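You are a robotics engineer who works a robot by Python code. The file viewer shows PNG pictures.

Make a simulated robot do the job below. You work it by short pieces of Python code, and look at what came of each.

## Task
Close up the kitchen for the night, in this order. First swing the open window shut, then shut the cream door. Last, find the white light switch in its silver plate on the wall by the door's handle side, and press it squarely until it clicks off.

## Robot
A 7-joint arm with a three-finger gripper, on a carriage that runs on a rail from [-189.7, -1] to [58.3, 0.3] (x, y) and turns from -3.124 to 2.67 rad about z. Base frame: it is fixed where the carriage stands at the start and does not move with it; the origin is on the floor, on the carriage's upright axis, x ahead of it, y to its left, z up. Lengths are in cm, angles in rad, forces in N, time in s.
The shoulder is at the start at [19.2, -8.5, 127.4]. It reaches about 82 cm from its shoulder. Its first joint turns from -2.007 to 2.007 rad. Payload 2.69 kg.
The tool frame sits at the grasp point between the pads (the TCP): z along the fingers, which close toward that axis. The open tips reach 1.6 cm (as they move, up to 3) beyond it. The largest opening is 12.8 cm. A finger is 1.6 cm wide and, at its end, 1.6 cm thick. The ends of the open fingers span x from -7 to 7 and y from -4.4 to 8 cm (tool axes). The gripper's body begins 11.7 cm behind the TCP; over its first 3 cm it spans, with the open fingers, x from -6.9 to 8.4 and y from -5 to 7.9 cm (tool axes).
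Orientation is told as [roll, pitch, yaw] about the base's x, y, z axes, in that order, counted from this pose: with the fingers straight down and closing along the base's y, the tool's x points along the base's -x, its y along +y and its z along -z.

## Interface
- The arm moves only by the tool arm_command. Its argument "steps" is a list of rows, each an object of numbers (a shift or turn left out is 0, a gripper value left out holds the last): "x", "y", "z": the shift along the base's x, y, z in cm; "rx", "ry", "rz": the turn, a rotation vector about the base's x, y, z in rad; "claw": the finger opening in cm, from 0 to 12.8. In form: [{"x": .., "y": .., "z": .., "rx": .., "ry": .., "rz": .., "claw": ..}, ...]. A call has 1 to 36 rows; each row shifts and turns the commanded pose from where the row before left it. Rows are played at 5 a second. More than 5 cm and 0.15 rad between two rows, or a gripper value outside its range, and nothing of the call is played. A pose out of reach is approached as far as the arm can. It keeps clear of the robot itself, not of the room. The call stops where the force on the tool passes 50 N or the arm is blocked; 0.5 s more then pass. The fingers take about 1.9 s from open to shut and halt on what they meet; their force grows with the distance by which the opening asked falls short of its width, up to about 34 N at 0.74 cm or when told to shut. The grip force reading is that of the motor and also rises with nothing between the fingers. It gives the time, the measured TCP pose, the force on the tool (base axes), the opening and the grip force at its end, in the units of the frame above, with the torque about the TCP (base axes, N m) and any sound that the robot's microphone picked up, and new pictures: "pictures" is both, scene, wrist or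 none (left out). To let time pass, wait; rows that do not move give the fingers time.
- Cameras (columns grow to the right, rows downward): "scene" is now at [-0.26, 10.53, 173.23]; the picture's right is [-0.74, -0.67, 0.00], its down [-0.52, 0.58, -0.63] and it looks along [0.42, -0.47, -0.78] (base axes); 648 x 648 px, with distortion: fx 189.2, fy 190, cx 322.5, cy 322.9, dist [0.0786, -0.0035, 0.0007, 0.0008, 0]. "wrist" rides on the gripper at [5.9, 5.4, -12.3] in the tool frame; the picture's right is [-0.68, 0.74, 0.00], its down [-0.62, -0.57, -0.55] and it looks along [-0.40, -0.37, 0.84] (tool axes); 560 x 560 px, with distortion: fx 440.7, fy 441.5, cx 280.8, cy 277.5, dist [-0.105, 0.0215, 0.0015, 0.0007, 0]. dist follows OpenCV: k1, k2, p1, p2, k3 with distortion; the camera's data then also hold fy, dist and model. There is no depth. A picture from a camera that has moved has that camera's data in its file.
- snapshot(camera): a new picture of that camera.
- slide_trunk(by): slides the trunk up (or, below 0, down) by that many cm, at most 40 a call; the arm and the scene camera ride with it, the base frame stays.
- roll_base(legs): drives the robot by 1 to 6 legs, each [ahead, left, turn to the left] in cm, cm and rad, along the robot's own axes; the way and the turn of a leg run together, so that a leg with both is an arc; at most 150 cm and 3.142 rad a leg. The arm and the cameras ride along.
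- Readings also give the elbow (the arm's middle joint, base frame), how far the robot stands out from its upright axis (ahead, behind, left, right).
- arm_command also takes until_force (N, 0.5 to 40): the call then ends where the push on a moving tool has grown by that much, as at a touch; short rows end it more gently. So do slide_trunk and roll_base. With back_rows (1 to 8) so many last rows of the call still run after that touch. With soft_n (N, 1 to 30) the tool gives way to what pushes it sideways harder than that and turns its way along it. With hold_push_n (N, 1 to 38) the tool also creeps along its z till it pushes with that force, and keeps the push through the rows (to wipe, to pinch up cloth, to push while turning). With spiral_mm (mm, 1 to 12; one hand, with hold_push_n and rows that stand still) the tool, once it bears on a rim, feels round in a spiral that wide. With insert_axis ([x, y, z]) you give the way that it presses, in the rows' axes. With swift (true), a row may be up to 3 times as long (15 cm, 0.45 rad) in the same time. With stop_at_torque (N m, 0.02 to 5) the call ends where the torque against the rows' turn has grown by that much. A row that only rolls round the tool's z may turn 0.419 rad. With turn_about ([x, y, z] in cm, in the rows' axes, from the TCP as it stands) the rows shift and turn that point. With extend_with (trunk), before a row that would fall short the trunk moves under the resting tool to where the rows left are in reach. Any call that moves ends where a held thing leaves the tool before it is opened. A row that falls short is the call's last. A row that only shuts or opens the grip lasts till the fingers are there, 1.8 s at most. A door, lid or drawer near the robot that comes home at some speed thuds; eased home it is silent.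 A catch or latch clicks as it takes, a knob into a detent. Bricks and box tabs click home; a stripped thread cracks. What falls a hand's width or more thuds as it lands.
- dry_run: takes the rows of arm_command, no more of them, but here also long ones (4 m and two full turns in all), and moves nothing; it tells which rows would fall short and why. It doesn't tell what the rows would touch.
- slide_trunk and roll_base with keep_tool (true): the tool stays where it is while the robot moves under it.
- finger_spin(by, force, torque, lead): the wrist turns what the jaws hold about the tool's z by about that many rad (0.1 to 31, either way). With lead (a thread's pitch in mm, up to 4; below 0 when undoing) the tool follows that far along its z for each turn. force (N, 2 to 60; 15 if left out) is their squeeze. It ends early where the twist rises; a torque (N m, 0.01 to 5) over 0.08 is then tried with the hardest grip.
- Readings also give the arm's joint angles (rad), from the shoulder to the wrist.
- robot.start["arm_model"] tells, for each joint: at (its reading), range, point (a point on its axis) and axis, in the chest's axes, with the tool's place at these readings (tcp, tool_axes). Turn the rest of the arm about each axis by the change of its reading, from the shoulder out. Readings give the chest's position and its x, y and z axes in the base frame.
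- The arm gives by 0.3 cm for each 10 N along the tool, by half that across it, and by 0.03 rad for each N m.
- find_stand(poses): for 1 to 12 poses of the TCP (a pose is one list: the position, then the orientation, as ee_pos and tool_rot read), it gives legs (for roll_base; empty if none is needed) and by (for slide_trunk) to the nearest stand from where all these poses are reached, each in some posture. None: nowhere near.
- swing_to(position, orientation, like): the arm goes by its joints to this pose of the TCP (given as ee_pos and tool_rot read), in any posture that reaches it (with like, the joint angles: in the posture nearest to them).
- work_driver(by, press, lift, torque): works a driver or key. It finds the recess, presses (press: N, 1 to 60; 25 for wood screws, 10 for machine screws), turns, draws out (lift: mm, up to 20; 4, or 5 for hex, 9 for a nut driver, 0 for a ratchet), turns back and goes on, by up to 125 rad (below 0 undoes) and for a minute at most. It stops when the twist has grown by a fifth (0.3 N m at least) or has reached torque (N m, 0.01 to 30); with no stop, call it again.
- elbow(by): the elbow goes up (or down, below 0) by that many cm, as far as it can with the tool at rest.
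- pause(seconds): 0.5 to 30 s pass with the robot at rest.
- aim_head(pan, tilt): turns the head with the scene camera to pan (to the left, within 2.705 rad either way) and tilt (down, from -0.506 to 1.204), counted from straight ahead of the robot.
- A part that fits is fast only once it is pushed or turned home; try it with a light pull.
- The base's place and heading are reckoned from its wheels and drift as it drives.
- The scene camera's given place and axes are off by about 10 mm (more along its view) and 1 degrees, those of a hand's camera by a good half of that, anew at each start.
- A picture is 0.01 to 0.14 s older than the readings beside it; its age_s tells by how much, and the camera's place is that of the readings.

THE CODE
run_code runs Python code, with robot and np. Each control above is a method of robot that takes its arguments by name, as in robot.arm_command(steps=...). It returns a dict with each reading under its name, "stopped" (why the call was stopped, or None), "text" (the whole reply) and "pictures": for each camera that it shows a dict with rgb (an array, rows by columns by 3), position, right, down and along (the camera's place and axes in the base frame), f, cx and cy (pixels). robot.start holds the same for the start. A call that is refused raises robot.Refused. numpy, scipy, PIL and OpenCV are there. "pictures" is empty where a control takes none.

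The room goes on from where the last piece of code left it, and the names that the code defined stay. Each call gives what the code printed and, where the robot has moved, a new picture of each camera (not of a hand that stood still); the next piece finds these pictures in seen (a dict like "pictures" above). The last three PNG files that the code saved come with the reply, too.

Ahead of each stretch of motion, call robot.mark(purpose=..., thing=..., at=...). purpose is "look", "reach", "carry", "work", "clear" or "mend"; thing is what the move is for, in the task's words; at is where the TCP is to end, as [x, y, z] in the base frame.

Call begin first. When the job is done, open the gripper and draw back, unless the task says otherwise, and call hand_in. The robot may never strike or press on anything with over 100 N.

Request:
begin()

```text
The code runs in /workdir/runs/start0.
time_s: 0.0
ee_pos: [-5.25, -29.19, 99.93]
tool_rot: [-0.001, 0.0, 0.002]
ft_force: [0.6, -0.4, 0.2]
wrist_torque: [-0.05, -0.01, 0.01]
opening: 12.79
gripper_force: 0.1
joint angles: [0.574, 1.868, 0.703, 2.117, -0.094, 0.372, -2.534]
elbow: [3.17, -22.26, 149.14]
trunk travel left (down, up): [-91.1, 7.9]
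robot x, y, heading: [0.39, 0.19, -0.001]
stands out: [79.4, 210.7, 23.5, 35.0]
chest position: [-0.0, 0.02, 129.37]
chest axes: [[1.0, 0.0, 0.0], [0.0, 1.0, 0.0], [0.0, 0.0, 1.0]]
head pan, tilt: [-0.836, 0.89]
at 0 s; pictures: scene, wrist
```

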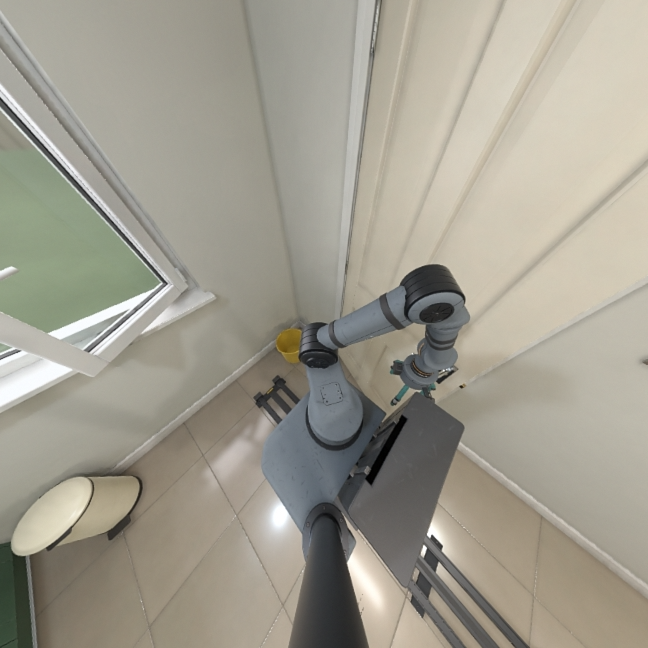

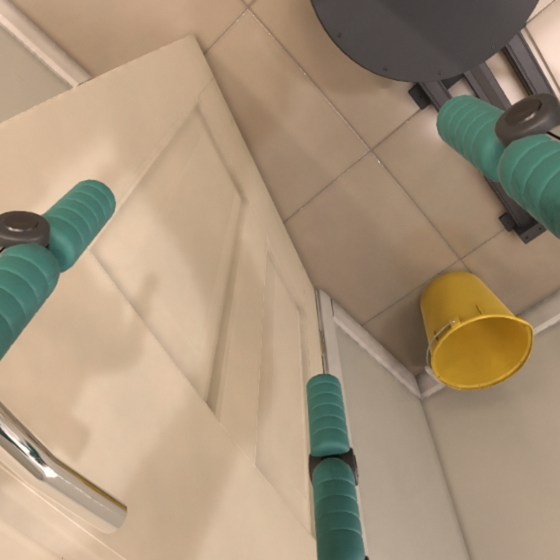

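```python
import json
for k,v in robot.start.items():
    if k not in('pictures',):
        print(k, v)
for k,v in robot.start['pictures'].items():
    print(k,{a:b for a,b in v.items() if a!='rgb'})
print([m for m in dir(robot) if not m.startswith('_')])
import os; print(os.listdir('.'))
```

```text
stopped None
text time_s: 0.0
ee_pos: [-5.25, -29.19, 99.93]
tool_rot: [-0.001, 0.0, 0.002]
ft_force: [0.6, -0.4, 0.2]
wrist_torque: [-0.05, -0.01, 0.01]
opening: 12.79
gripper_force: 0.1
joint angles: [0.574, 1.868, 0.703, 2.117, -0.094, 0.372, -2.534]
elbow: [3.17, -22.26, 149.14]
trunk travel left (down, up): [-91.1, 7.9]
robot x, y, heading: [0.39, 0.19, -0.001]
stands out: [79.4, 210.7, 23.5, 35.0]
chest position: [-0.0, 0.02, 129.37]
chest axes: [[1.0, 0.0, 0.0], [0.0, 1.0, 0.0], [0.0, 0.0, 1.0]]
head pan, tilt: [-0.836, 0.89]
time_s 0.0
ee_pos [-5.25, -29.19, 99.93]
tool_rot [-0.001, 0.0, 0.002]
ft_force [0.6, -0.4, 0.2]
wrist_torque [-0.05, -0.01, 0.01]
opening 12.79
gripper_force 0.1
joint angles [0.574, 1.868, 0.703, 2.117, -0.094, 0.372, -2.534]
elbow [3.17, -22.26, 149.14]
trunk travel left (down, up) [-91.1, 7.9]
robot x, y, heading [0.39, 0.19, -0.001]
stands out [79.4, 210.7, 23.5, 35.0]
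chest position [-0.0, 0.02, 129.37]
chest axes [[1.0, 0.0, 0.0], [0.0, 1.0, 0.0], [0.0, 0.0, 1.0]]
head pan, tilt [-0.836, 0.89]
arm_model {'at': [0.57509, 1.86663, 0.70337, 2.11708, -0.09477, 0.37141, -2.53422], 'range': [[-1.95477, 1.95477], [-2.35619, 2.35619], [-0.31416, 2.70526], [0.03491, 2.56563], [-2.86234, 2.86234], [-2.86234, 2.86234], [-3.00197, 3.00197]], 'point': [[6.0, 0.0, -10.0], [19.17, -8.54, -2.0], [19.17, -8.54, 0.0], [2.92, -22.23, 19.63], [-1.43, -25.89, 13.66], [-5.26, -29.11, -1.38], [-5.26, -29.11, -8.38]], 'axis': [[0.0, 0.0, -1.0], [0.0, 0.0, -1.0], [0.6441, -0.7649, 0.0], [0.6441, -0.7649, 0.0], [-0.2415, -0.2033, -0.9489], [0.4939, -0.7111, -0.5005], [-0.0003, 0.0002, -1.0]], 'slides': [False, False, False, False, False, False, False], 'tcp': [-5.27, -29.11, -29.38], 'tool_axes': [[-1.0, 0.0002, 0.0003], [0.0002, 1.0, 0.0002], [-0.0003, 0.0002, -1.0]]}
scene {'position': array([ -0.26,  10.53, 173.23]), 'right': array([-0.7418, -0.6706,  0.    ]), 'down': array([-0.5211,  0.5764, -0.6295]), 'along': array([ 0.4222, -0.467 , -0.777 ]), 'f': 189.2, 'cx': 322.5, 'cy': 322.9, 'fy': 190.0, 'dist': array([ 0.0786, -0.0035,  0.0007,  0.0008,  0.    ]), 'model': 'radial', 'age_s': 0.048}
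wrist {'position': array([-11.29, -23.59, 112.33]), 'right': array([ 0.6755,  0.7373, -0.0017]), 'down': array([ 0.6172, -0.5643,  0.5483]), 'along': array([ 0.4034, -0.3714, -0.8363]), 'f': 440.7, 'cx': 280.8, 'cy': 277.5, 'fy': 441.5, 'dist': array([-0.105 ,  0.0215,  0.0015,  0.0007,  0.    ]), 'model': 'radial', 'age_s': 0.049}
['Refused', 'start']
['now.json', '.link', '.new', '.mark', '.shown', 'printed.txt', 'pics']
at 0 s; pictures: none, as the robot has not moved
```

```python
import cv2
from PIL import Image, ImageDraw
from scipy.spatial.transform import Rotation as Rot
np.set_printoptions(precision=2,suppress=True,linewidth=160)
def KD(c):
    return np.array([[c['f'],0,c['cx']],[0,c['fy'],c['cy']],[0,0,1.]]),np.array(c['dist'],float)
def Rm(c): return np.array([c['right'],c['down'],c['along']],float)
def dis(c,x,y):
    k1,k2,p1,p2,k3=c['dist']; r2=x*x+y*y; s=1+k1*r2+k2*r2*r2+k3*r2**3
    return x*s+2*p1*x*y+p2*(r2+2*x*x), y*s+p1*(r2+2*y*y)+2*p2*x*y
def proj(c,P):
    P=np.asarray(P,float); q=(P-c['position'])@Rm(c).T
    x,y=dis(c,q[...,0]/q[...,2],q[...,1]/q[...,2])
    return np.stack([x*c['f']+c['cx'],y*c['fy']+c['cy']],-1)
def ray(c,u,v):
    xd=(u-c['cx'])/c['f']; yd=(v-c['cy'])/c['fy']
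    from scipy.optimize import fsolve
    x,y=fsolve(lambda p: np.array(dis(c,p[0],p[1]))-[xd,yd],[xd*.9,yd*.9])
    d=np.array([x,y,1])@Rm(c); return d/np.linalg.norm(d)
def hit(c,u,v,ax,val):
    d=ray(c,u,v); t=(val-c['position'][ax])/d[ax]; return c['position']+t*d
def tri(obs):
    A=np.zeros((3,3));b=np.zeros(3)
    for c,u,v in obs:
        d=ray(c,u,v); M=np.eye(3)-np.outer(d,d); A+=M; b+=M@c['position']
    P=np.linalg.solve(A,b)
    return P,[np.round(proj(c,P)-[u,v],1).tolist() for c,u,v in obs]
def crop(c,x0,y0,x1,y1,s,name,grid=20):
    im=Image.fromarray(c['rgb'][y0:y1,x0:x1]).resize(((x1-x0)*s,(y1-y0)*s),Image.BICUBIC)
    d=ImageDraw.Draw(im)
    if grid:
        for x in range((x0//grid+1)*grid,x1,grid):
            X=(x-x0+.5)*s; d.line([X,0,X,8],fill='red'); d.text((X+2,8),str(x),fill='red')
            for y in range((y0//grid+1)*grid,y1,grid):
                Y=(y-y0+.5)*s; d.ellipse([X-1,Y-1,X+1,Y+1],fill='red')
        for y in range((y0//grid+1)*grid,y1,grid):
            Y=(y-y0+.5)*s; d.line([0,Y,8,Y],fill='red'); d.text((10,Y-5),str(y),fill='red')
    im.save(name)
S0=robot.start['pictures']['scene']; W0=robot.start['pictures']['wrist']
crop(S0,0,0,648,648,2,'a.png',50)
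for n,(u,v) in dict(wallx1=(130,465),wallx2=(240,374),wally=(640,588),wally2=(470,455),bucket=(292,358)).items():
    print(n,hit(S0,u,v,2,0))
for n,(u,v) in dict(doorcorner=(193,36),doorhinge=(314,287),corner=(425,372),skirt=(90,78),sk2=(335,303)).items():
    print(n,hit(W0,u,v,2,0))
```

```text
wallx1 [108.37  89.23   0.  ]
wallx2 [110.38   5.38   0.  ]
wally [-138.35  -73.99    0.  ]
wally2 [-66.57 -74.39   0.  ]
bucket [ 86.18 -38.64   0.  ]
doorcorner [-19.88 -43.47   0.  ]
doorhinge [ 52.4  -68.27   0.  ]
corner [107.89 -62.56   0.  ]
skirt [-31.23 -68.57   0.  ]
sk2 [ 61.61 -67.31   0.  ]
at 0 s; pictures: a.png
```

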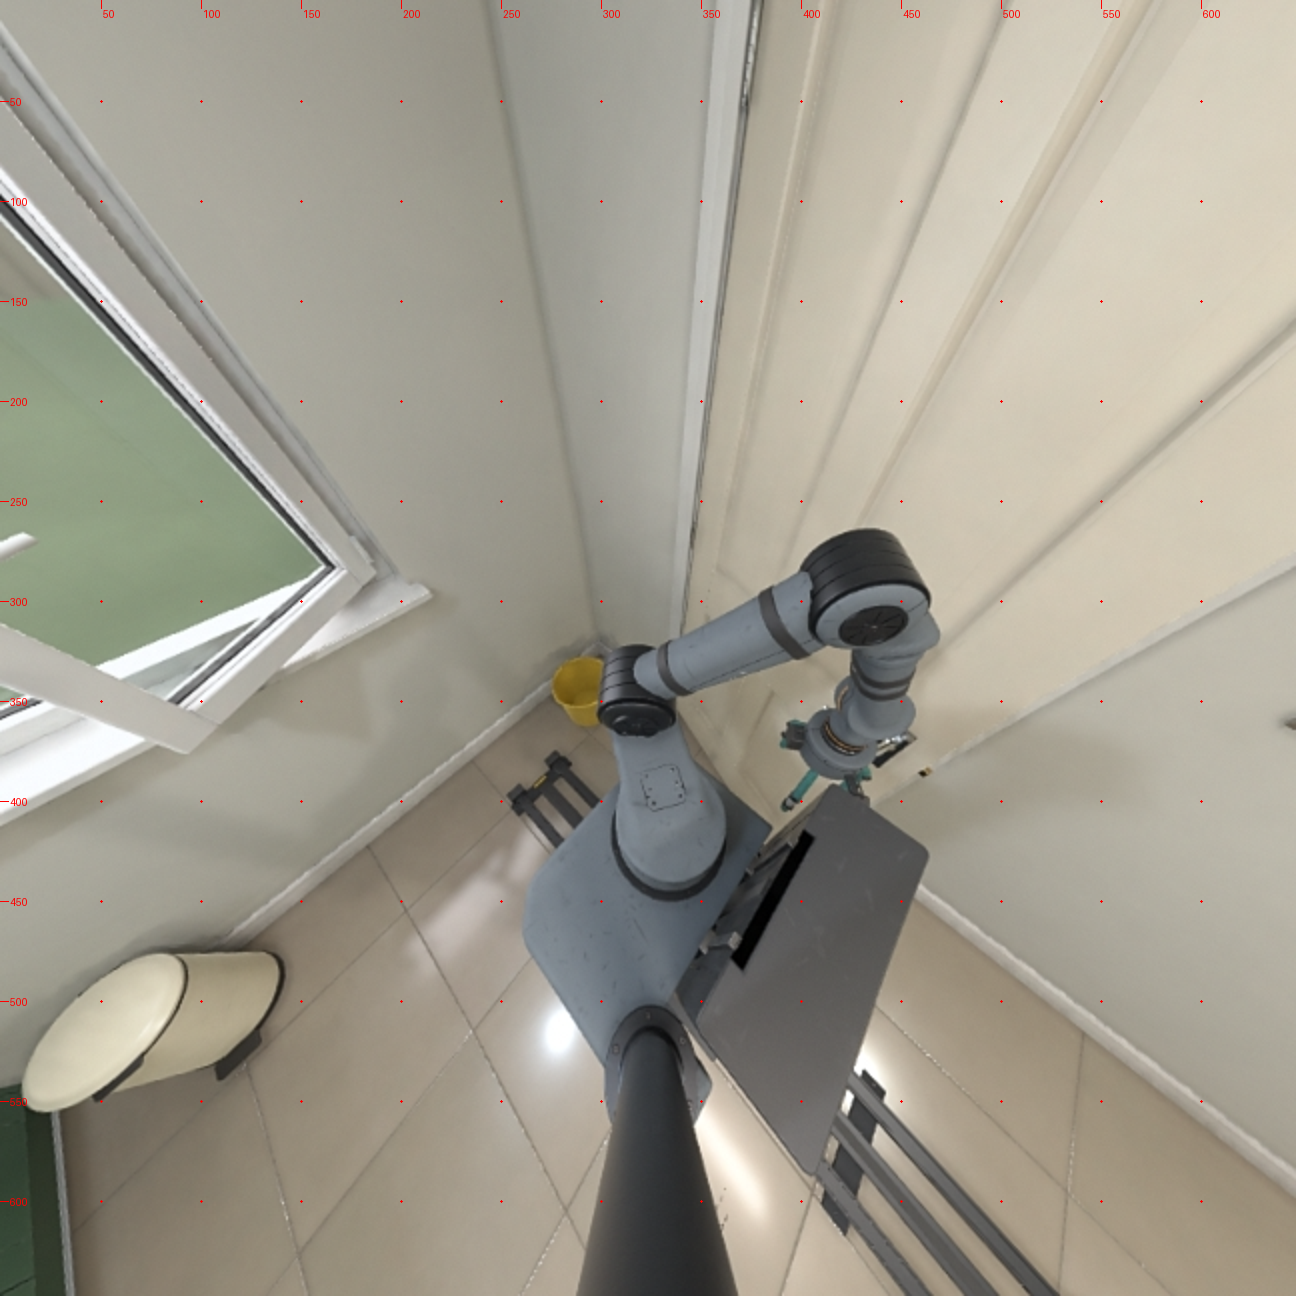

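```python
robot.mark(purpose="look",thing="open window",at=robot.start['ee_pos'])
r=robot.aim_head(pan=0.35,tilt=0.3)
print(r['text'])
S1=r['pictures']['scene']
print({a:b for a,b in S1.items() if a!='rgb'})
crop(S1,150,130,450,480,4,'a.png',20)
```

```text
time_s: 1.8
ee_pos: [-5.25, -29.19, 99.93]
tool_rot: [-0.001, 0.0, 0.002]
ft_force: [-0.1, 0.0, -0.9]
wrist_torque: [-0.03, -0.01, -0.01]
opening: 12.79
gripper_force: 0.1
joint angles: [0.574, 1.868, 0.703, 2.117, -0.094, 0.372, -2.534]
elbow: [3.17, -22.26, 149.14]
trunk travel left (down, up): [-91.1, 7.9]
robot x, y, heading: [0.39, 0.19, -0.001]
stands out: [79.4, 210.7, 24.8, 35.0]
chest position: [-0.0, 0.02, 129.37]
chest axes: [[1.0, 0.0, 0.0], [0.0, 1.0, 0.0], [0.0, 0.0, 1.0]]
head pan, tilt: [0.351, 0.298]
{'position': array([  4.12,  20.59, 179.11]), 'right': array([ 0.34, -0.94,  0.  ]), 'down': array([-0.28, -0.1 , -0.96]), 'along': array([ 0.9 ,  0.33, -0.29]), 'f': 189.2, 'cx': 322.5, 'cy': 322.9, 'fy': 190.0, 'dist': array([ 0.08, -0.  ,  0.  ,  0.  ,  0.  ]), 'model': 'radial', 'age_s': 0.046}
at 2 s; pictures: scene, wrist, a.png
```

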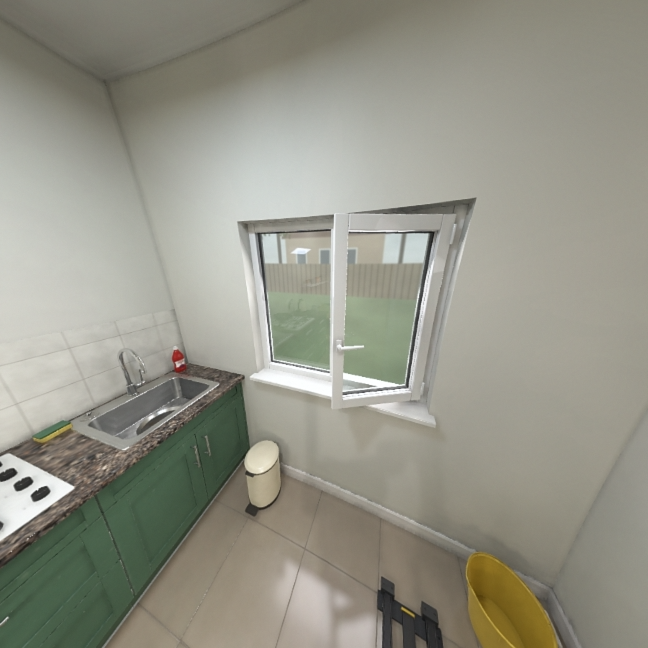

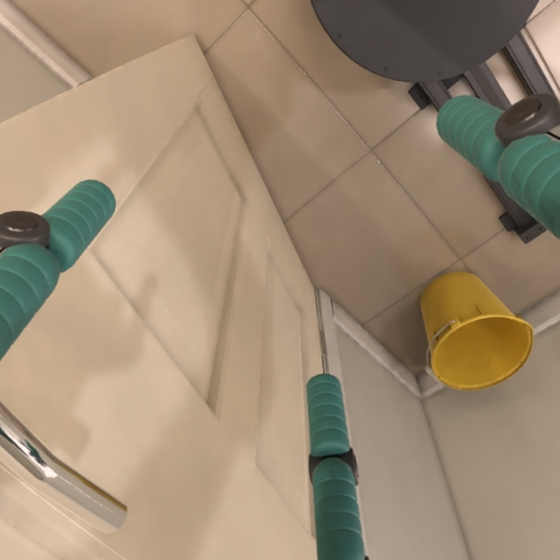

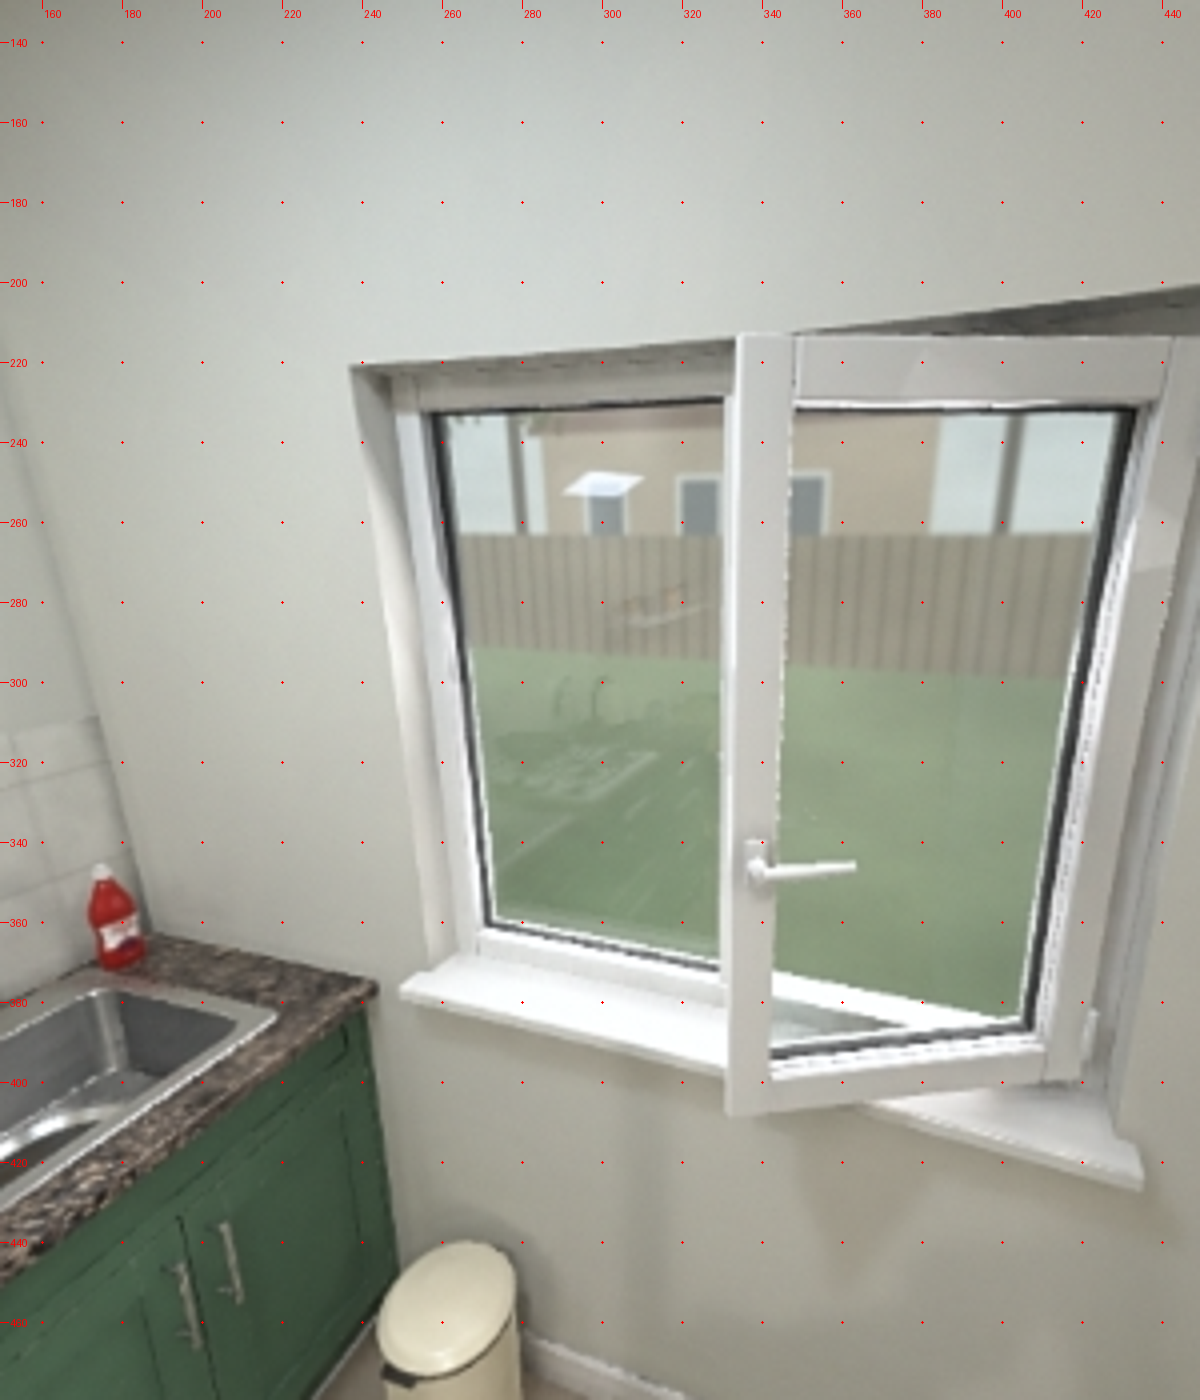

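```python
crop(S1,310,180,490,440,5,'a.png',10)
crop(S0,0,230,240,430,5,'b.png',10)
for n,(u,v) in dict(sk1=(322,492),sk2=(381,519),sk3=(460,556),).items():
    print(n,hit(S1,u,v,2,0))
for n,(u,v) in dict(revTL=(237,221),revTR=(476,198),revBR=(428,412),revBL=(257,372)).items():
    print(n,hit(S1,u,v,0,110))
print(tri([(S0,94,376),(S1,332,408)]),tri([(S0,216,297),(S1,435,425)]),tri([(S0,187,288),(S1,421,398)]),tri([(S0,17,270),(S1,363,346)]))
```

```text
sk1 [112.08  60.72   0.  ]
sk2 [112.34  15.13   0.  ]
sk3 [113.42 -31.5    0.  ]
revTL [110.   114.85 203.06]
revTR [110.    -4.82 202.41]
revBR [110.    -3.74  98.86]
revBL [110.   113.75  98.78]
(array([127.75,  58.4 ,  66.22]), [[-0.3, -1.8], [-0.8, 1.1]]) (array([155.07, -19.87,  54.04]), [[-0.0, -0.5], [-0.4, 0.4]]) (array([136.88,  -4.14,  86.31]), [[-0.9, -2.6], [-1.1, 2.2]]) (array([120.47,  35.62, 127.16]), [[-1.4, -3.2], [-0.9, 1.3]])
at 2 s; pictures: a.png, b.png
```

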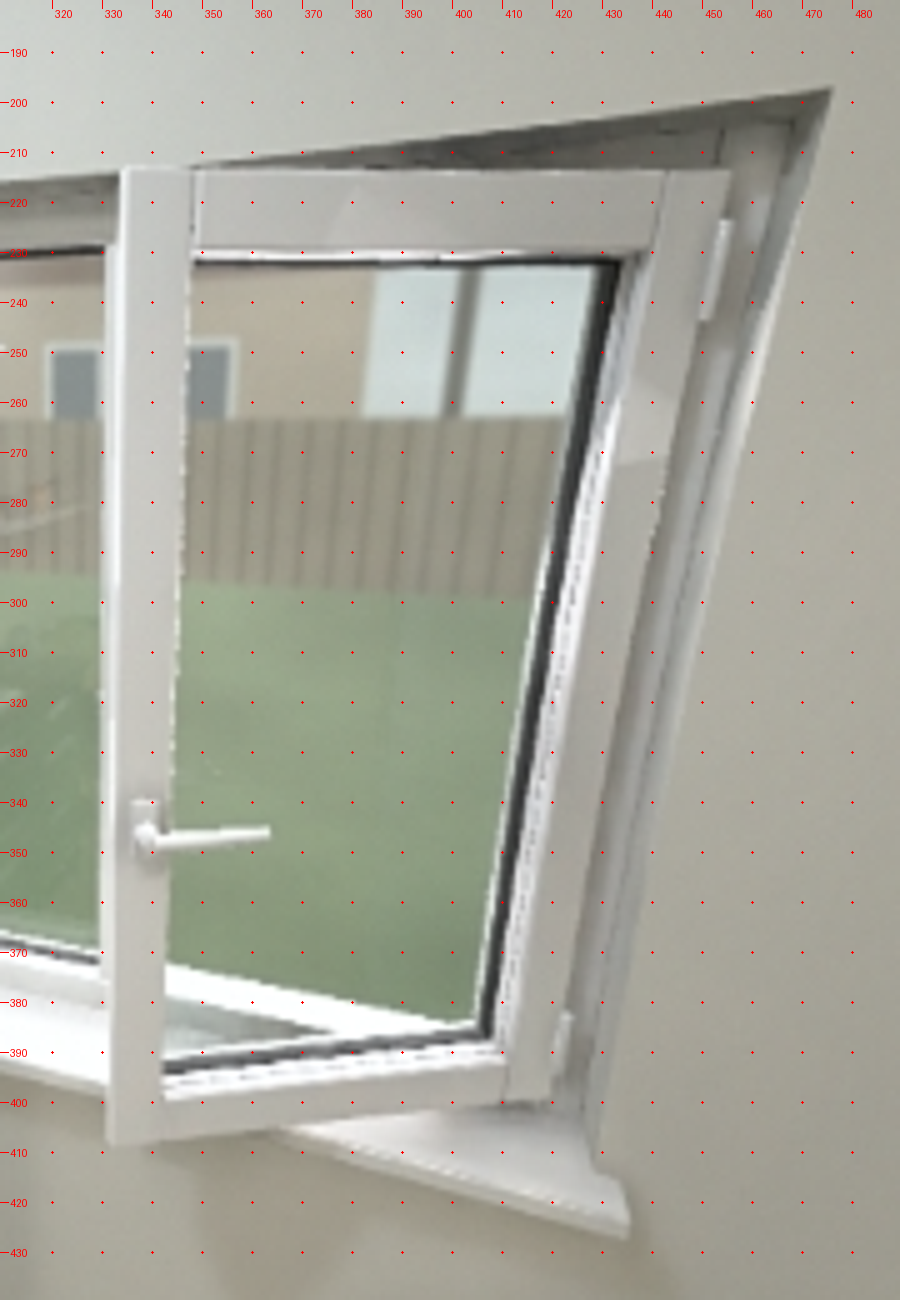

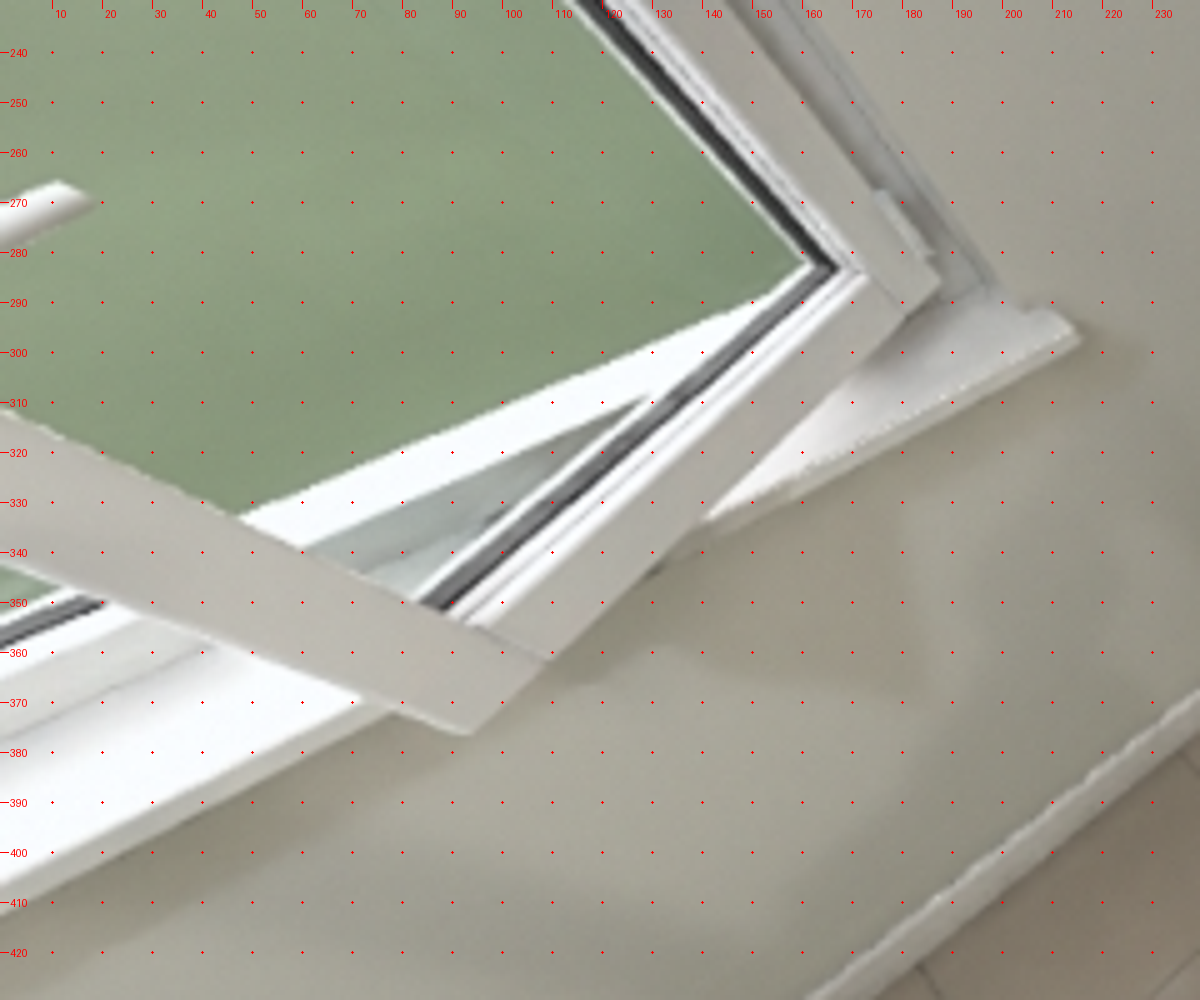

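```python
for zb in (98,101,104):
    print(zb,hit(S1,331.5,408,2,zb),hit(S1,419,399,2,zb),hit(S0,93.5,376.5,2,zb),hit(S0,188,286,2,zb))
AM=robot.start['arm_model']
q0=np.array(AM['at']);PT=np.array(AM['point']);AX=np.array(AM['axis']);AX/=np.linalg.norm(AX,axis=1)[:,None];RG=np.array(AM['range'])
TA=np.array(AM['tool_axes']).T
def fk(q,chest=np.zeros(3),CR=np.eye(3)):
    R=CR.copy();t=np.array(chest,float);pts=[]
    for i in range(7):
        pts.append(R@PT[i]+t)
        Ri=Rot.from_rotvec(AX[i]*(q[i]-q0[i])).as_matrix()
        t=t+R@(PT[i]-Ri@PT[i]);R=R@Ri
    return R@np.array(AM['tcp'])+t,R@TA,np.array(pts)
R00=np.diag([-1.,1,-1])
def rpy2R(e): return Rot.from_euler('xyz',e).as_matrix()@R00
def R2rpy(R): return Rot.from_matrix(R@R00.T).as_euler('xyz')
from scipy.optimize import least_squares
def ik(p,R,qi,chest,CR=np.eye(3),w=0.05,zonly=False):
    def f(q):
        P,Q,_=fk(q,chest,CR)
        e=(Q[:,2]-R[:,2]) if zonly else Rot.from_matrix(Q@R.T).as_rotvec()
        return np.r_[P-p,30*e,w*(q-qi)]
    s=least_squares(f,np.clip(qi,RG[:,0]+1e-3,RG[:,1]-1e-3),bounds=(RG[:,0],RG[:,1]))
    return s.x,np.linalg.norm(s.fun[:6])
def Rdir(az,el,roll):
    # tool z at azimuth az, elevation el; roll=0 puts the hand camera on top
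    z=np.array([np.cos(az)*np.cos(el),np.sin(az)*np.cos(el),np.sin(el)])
    rt=np.array([np.sin(az),-np.cos(az),0]);up=np.cross(rt,z)
    a=np.arctan2(5.4,5.9)
    x=np.cos(a)*up-np.sin(a)*rt; y=np.cross(z,x)
    return Rot.from_rotvec(z*roll).as_matrix()@np.c_[x,y,z]
for bx in (40,48,56):
    ch=np.array([bx,0,129.4]);q=np.array([0,-1.2,0.9,2.1,0,1.5,0.])
    for p,az in (((82,39,122),.5),((103,50,122),.38),((121,52,122),.25)):
        q,e=ik(np.array(p),Rdir(az,-0.15,0),q,ch);print(bx,p,q,round(e,2),fk(q,ch)[2][3])
print(robot.find_stand(poses=[[82,39,122,*R2rpy(Rdir(.5,-.15,0))],[121,52,122,*R2rpy(Rdir(.25,-.15,0))]]))
print(hit(W0,120,518,2,100),hit(W0,120,518,2,104))
```

```text
98 [93.81 47.86 98.  ] [121.17  -0.63  98.  ] [88.65 44.47 98.  ] [117.16  -2.64  98.  ]
101 [ 90.49  46.85 101.  ] [116.84   0.16 101.  ] [ 85.11  43.11 101.  ] [112.48  -2.11 101.  ]
104 [ 87.17  45.84 104.  ] [112.51   0.94 104.  ] [ 81.56  41.76 104.  ] [107.8   -1.59 104.  ]
40 (82, 39, 122) [-1.95  1.39  0.68  2.57  2.63  1.84 -1.32] 1.04 [ 57.59  25.73 149.57]
40 (103, 50, 122) [-1.63  1.11  0.93  1.74  2.86  1.16 -1.06] 3.98 [ 66.74  28.23 143.87]
40 (121, 52, 122) [-1.17  0.54  1.62  0.03  1.88 -0.45  0.79] 0.0 [ 75.19  31.27 124.57]
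48 (82, 39, 122) [-1.95  1.03  0.87  2.57  2.86  2.19 -1.38] 6.7 [ 62.69  33.97 145.14]
48 (103, 50, 122) [-1.67  1.04  0.84  2.07  2.86  1.47 -1.19] 4.25 [ 71.54  29.66 145.94]
48 (121, 52, 122) [-1.74  1.13  1.62  0.03  1.89 -0.42  0.77] 0.0 [ 74.85  31.74 124.57]
56 (82, 39, 122) [-1.95  0.64  1.25  2.57  2.86  2.84 -1.47] 10.03 [ 63.43  41.96 135.11]
56 (103, 50, 122) [-1.76  1.    0.81  2.3   2.86  1.74 -1.27] 4.77 [ 75.81  31.36 146.71]
56 (121, 52, 122) [-1.58  1.06  0.99  1.68  2.86  1.2  -1.07] 8.11 [ 84.29  28.66 142.28]
{'stopped': None, 'text': 'legs: [[58.07, 0.31, 0.0], [0.0, 0.0, 0.524]]\nby: 0.0', 'legs': [[58.07, 0.31, 0.0], [0.0, 0.0, 0.524]], 'by': 0.0, 'pictures': {}}
[  0.4  -46.51 100.  ] [ -3.39 -39.07 104.  ]
at 2 s; pictures: scene, wrist
```

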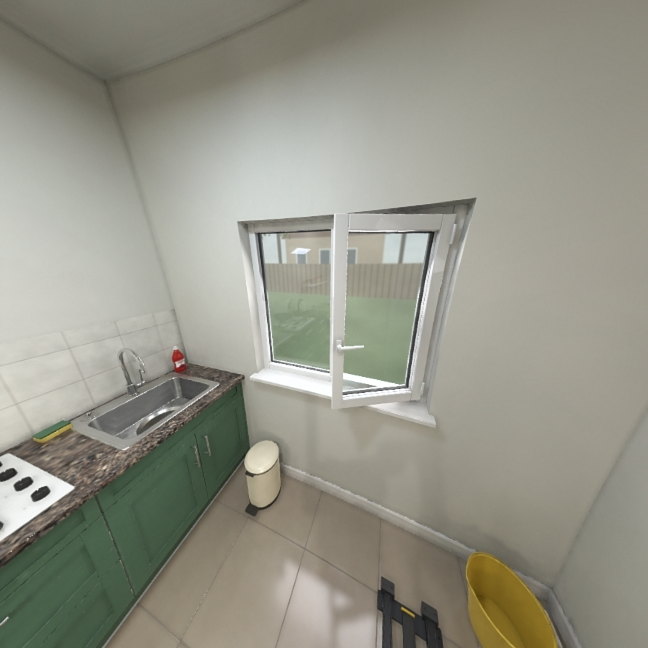

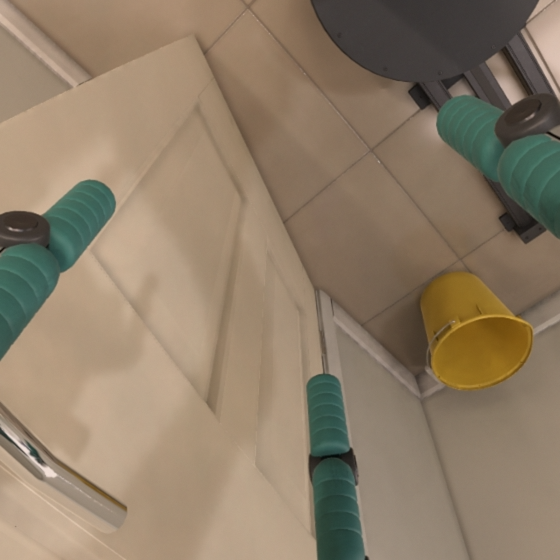

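```python
def Rz(a): return Rot.from_euler('z',a).as_matrix()
def rollof(R):
    z=R[:,2];az=np.arctan2(z[1],z[0]);el=np.arcsin(z[2])
    return np.array([az,el,Rot.from_matrix(R@Rdir(az,el,0).T).as_rotvec()@z])
for bx,h in ((40,0),(46,0),(52,0),(46,.5),(52,.5),(56,.5)):
    ch=np.array([bx,0,129.4]);q=np.array([-.5,0,0.9,2.1,0,-1.5,-2.])
    for p,az in (((82,39,120),.6),((103,50,120),.45),((121,52,120),.3)):
        q,e=ik(np.array(p),Rdir(az,-0.2,0),q,ch,Rz(h),zonly=True,w=.3);P,R,pts=fk(q,ch,Rz(h));print(bx,h,p,q,round(e,2),pts[3],rollof(R))
```

```text
40 0 (82, 39, 120) [-0.12 -1.55  0.7   2.57  1.58 -1.72 -2.  ] 0.02 [ 59.43  22.89 149.13] [ 0.6  -0.2   1.25]
40 0 (103, 50, 120) [-0.15 -0.99  0.92  1.71  1.15 -1.16 -2.  ] 0.01 [ 72.1   24.86 144.08] [ 0.45 -0.2   1.95]
40 0 (121, 52, 120) [-0.45 -0.37  1.3   0.77  1.29 -0.66 -2.  ] 0.02 [ 79.67  27.72 133.71] [ 0.3  -0.2   2.65]
46 0 (82, 39, 120) [-0.21 -1.74  0.7   2.57  1.83 -1.68 -2.  ] 0.02 [ 59.59  22.94 149.13] [ 0.6  -0.2   1.25]
46 0 (103, 50, 120) [-0.13 -1.15  0.88  1.82  1.31 -1.28 -2.  ] 0.01 [ 74.5   25.35 145.04] [ 0.45 -0.2   1.9 ]
46 0 (121, 52, 120) [-0.3  -0.65  1.16  1.09  1.29 -0.88 -2.  ] 0.01 [ 83.03  27.32 137.53] [ 0.3  -0.2   2.41]
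52 0 (82, 39, 120) [-0.4  -1.82  0.7   2.57  2.08 -1.63 -2.  ] 0.02 [ 59.73  23.02 149.12] [ 0.6  -0.2   1.27]
52 0 (103, 50, 120) [-0.19 -1.24  0.84  1.93  1.48 -1.39 -2.  ] 0.01 [ 76.67  26.42 145.99] [ 0.45 -0.2   1.82]
52 0 (121, 52, 120) [-0.26 -0.82  1.07  1.32  1.35 -1.05 -2.  ] 0.01 [ 85.96  27.61 140.15] [ 0.3  -0.2   2.26]
46 0.5 (82, 39, 120) [-1.88  1.91  0.7   2.57  0.43 -1.8  -2.  ] 0.02 [ 58.8   23.24 149.13] [ 0.6  -0.2   1.34]
46 0.5 (103, 50, 120) [-1.38  1.31  0.88  1.81  0.43 -1.08 -2.  ] 0.01 [ 67.03  30.91 145.  ] [ 0.45 -0.2   1.66]
46 0.5 (121, 52, 120) [-0.87  0.8   1.15  1.12  0.68 -0.64 -2.  ] 0.01 [ 77.8   33.09 137.85] [ 0.3  -0.2   2.11]
52 0.5 (82, 39, 120) [-1.95  1.8   0.74  2.57  0.65 -1.86 -1.98] 3.92 [ 62.52  26.23 148.24] [ 0.59 -0.2   1.3 ]
52 0.5 (103, 50, 120) [-1.51  1.36  0.83  1.97  0.56 -1.21 -1.98] 0.01 [ 69.36  31.3  146.29] [ 0.45 -0.2   1.64]
52 0.5 (121, 52, 120) [-1.05  0.95  1.06  1.35  0.68 -0.79 -1.98] 0.01 [ 79.69  33.62 140.47] [ 0.3  -0.2   2.01]
56 0.5 (82, 39, 120) [-1.95  1.51  0.81  2.57  1.05 -1.96 -1.84] 6.6 [ 62.73  31.57 146.74] [ 0.52 -0.18  1.31]
56 0.5 (103, 50, 120) [-1.48  1.25  0.77  2.15  0.69 -1.37 -1.84] 0.01 [ 71.88  32.34 147.5 ] [ 0.45 -0.2   1.72]
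56 0.5 (121, 52, 120) [-1.08  0.93  0.98  1.55  0.73 -0.94 -1.84] 0.01 [ 81.75  34.08 142.58] [ 0.3  -0.2   2.07]
at 2 s; pictures: none, as the robot has not moved
```

```python
for n,(u,v) in dict(b1=(262,460),b2=(385,413),b3=(308,395),b4=(267,437),b5=(300,528),b6=(338,492),pole=(325,525),j1=(335,422)).items():
    print(n,hit(S0,u,v,2,117))
for n,(u,v) in dict(t1=(418,392),t2=(464,427),t3=(407,588),t4=(347,515)).items():
    print(n,hit(S0,u,v,2,110),hit(S0,u,v,2,125),hit(S0,u,v,2,135))
print('switch',hit(S0,645,362,1,-71))
print('latch',hit(S0,462,386,2,100),hit(S0,462,386,2,105))
print(robot.dry_run(steps=[dict(x=15,y=0,z=10),dict(x=15,y=5,z=5,ry=-.4)]))
crop(S0,240,300,500,620,4,'a.png',20)
```

```text
b1 [ 13.19  16.87 117.  ]
b2 [ -3.28 -11.4  117.  ]
b3 [ 15.45  -0.57 117.  ]
b4 [ 15.99  13.42 117.  ]
b5 [ -0.94  17.91 117.  ]
b6 [ -3.44   9.11 117.  ]
pole [ -4.35  14.36 117.  ]
j1 [  5.29  -0.53 117.  ]
t1 [ -8.19 -26.94 110.  ] [ -6.31 -18.05 125.  ] [ -5.05 -12.12 135.  ]
t2 [-21.48 -26.31 110.  ] [-16.45 -17.57 125.  ] [-13.09 -11.74 135.  ]
t3 [-21.25   9.79 110.  ] [-16.27   9.96 125.  ] [-12.95  10.08 135.  ]
t4 [ -7.6   10.38 110.  ] [ -5.86  10.41 125.  ] [ -4.7   10.44 135.  ]
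switch [-46.14 -71.   119.65]
latch [-20.12 -46.19 100.  ] [-18.77 -42.32 105.  ]
{'stopped': None, 'text': 'every row is in reach', 'every row is in reach': '', 'pictures': {}}
at 2 s; pictures: scene, wrist, a.png
```

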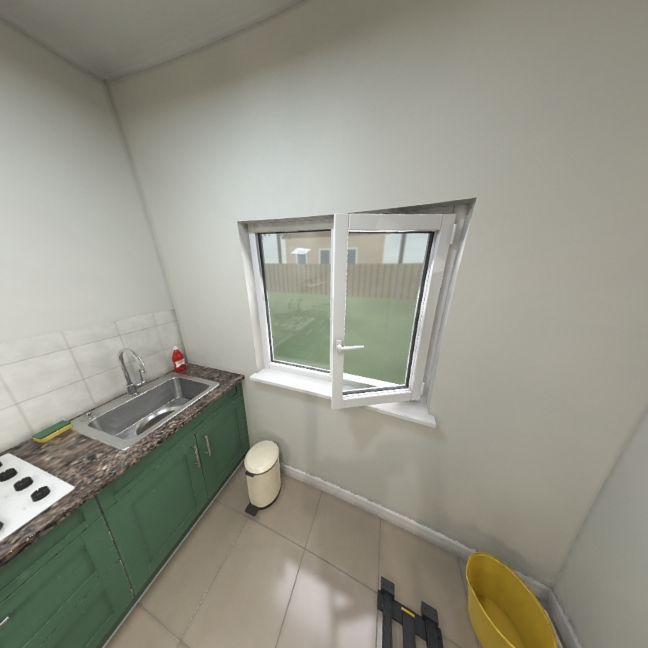

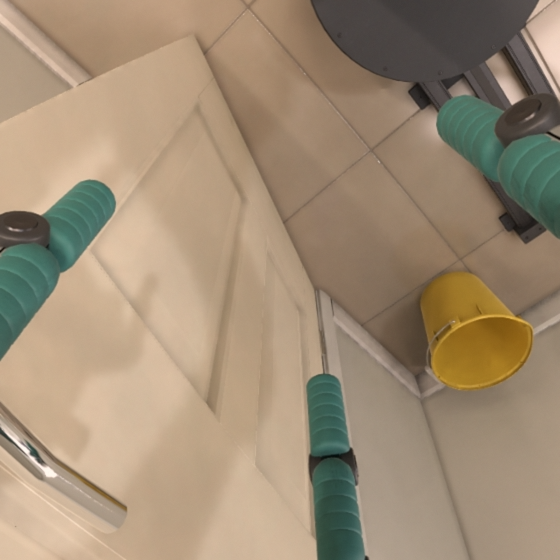

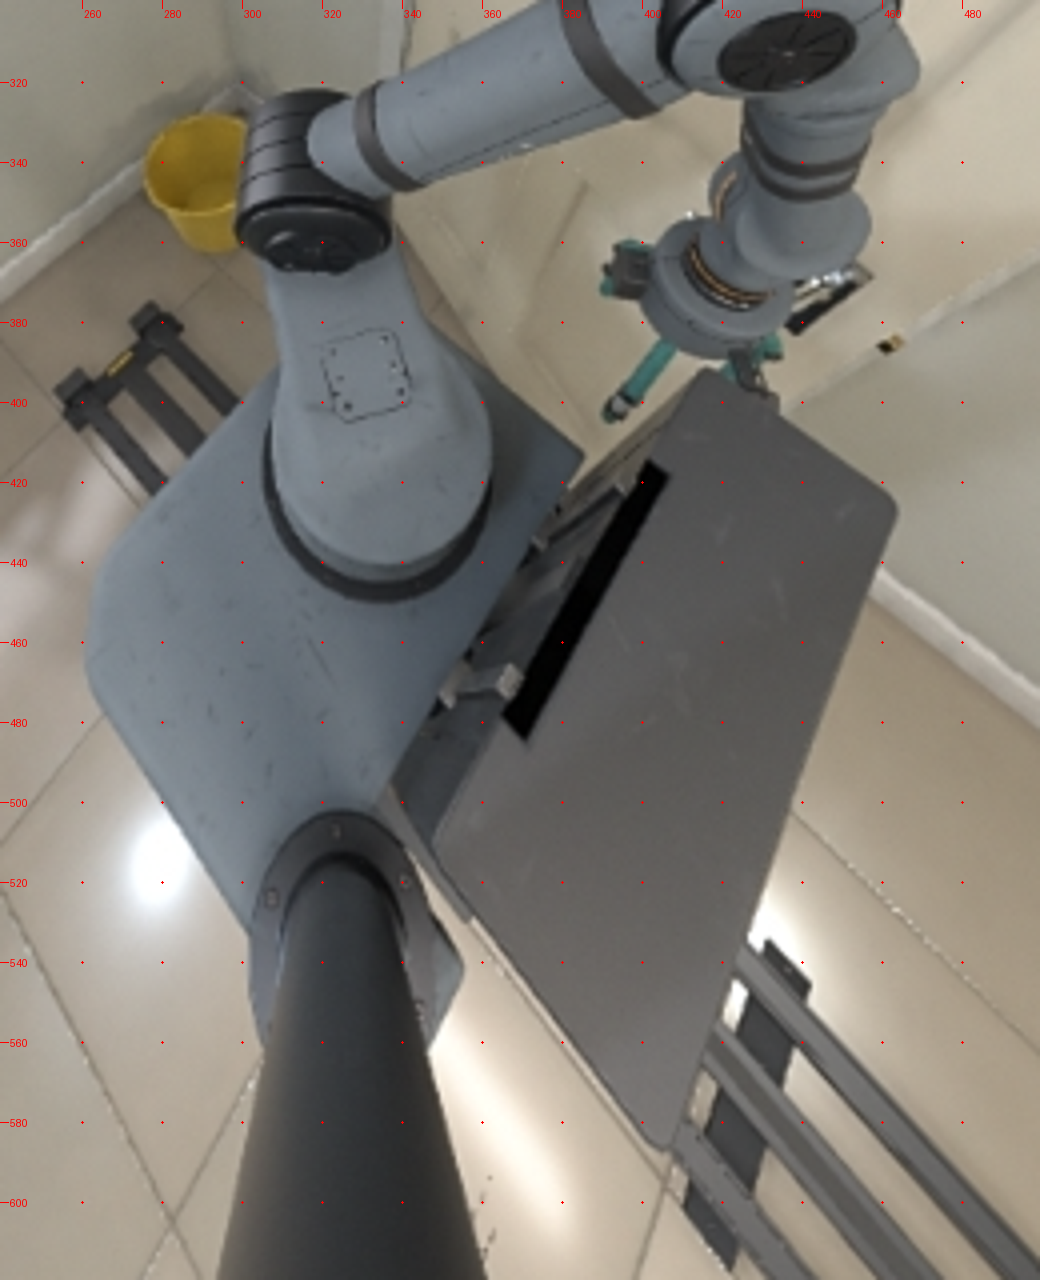

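```python
robot.mark(purpose="reach",thing="open window",at=[38.7,-29,100])
r=robot.roll_base(legs=[[44,0.25,0]])
print(r['text'])
S2=r['pictures']['scene']
print({a:b for a,b in S2.items() if a!='rgb'})
crop(S2,240,300,520,540,5,'a.png',10)
crop(S2,120,60,620,300,3,'b.png',20)
```

```text
time_s: 4.8
ee_pos: [37.43, -28.95, 99.92]
tool_rot: [-0.001, 0.0, 0.002]
ft_force: [0.0, -0.5, -0.5]
wrist_torque: [0.02, 0.04, 0.0]
opening: 12.79
gripper_force: 0.0
joint angles: [0.574, 1.868, 0.703, 2.117, -0.094, 0.372, -2.534]
elbow: [45.59, -21.99, 148.88]
trunk travel left (down, up): [-91.1, 7.9]
robot x, y, heading: [42.76, 0.01, 0.002]
stands out: [36.7, 253.4, 24.8, 35.0]
chest position: [42.8, 0.22, 129.32]
chest axes: [[1.0, 0.0, -0.0004], [0.0, 1.0, 0.0001], [0.0004, -0.0001, 1.0]]
head pan, tilt: [0.353, 0.298]
{'position': array([ 46.91,  20.75, 179.11]), 'right': array([ 0.34, -0.94, -0.  ]), 'down': array([-0.28, -0.1 , -0.96]), 'along': array([ 0.9 ,  0.33, -0.29]), 'f': 189.2, 'cx': 322.5, 'cy': 322.9, 'fy': 190.0, 'dist': array([ 0.08, -0.  ,  0.  ,  0.  ,  0.  ]), 'model': 'radial', 'age_s': 0.045}
at 5 s; pictures: scene, wrist, a.png, b.png
```

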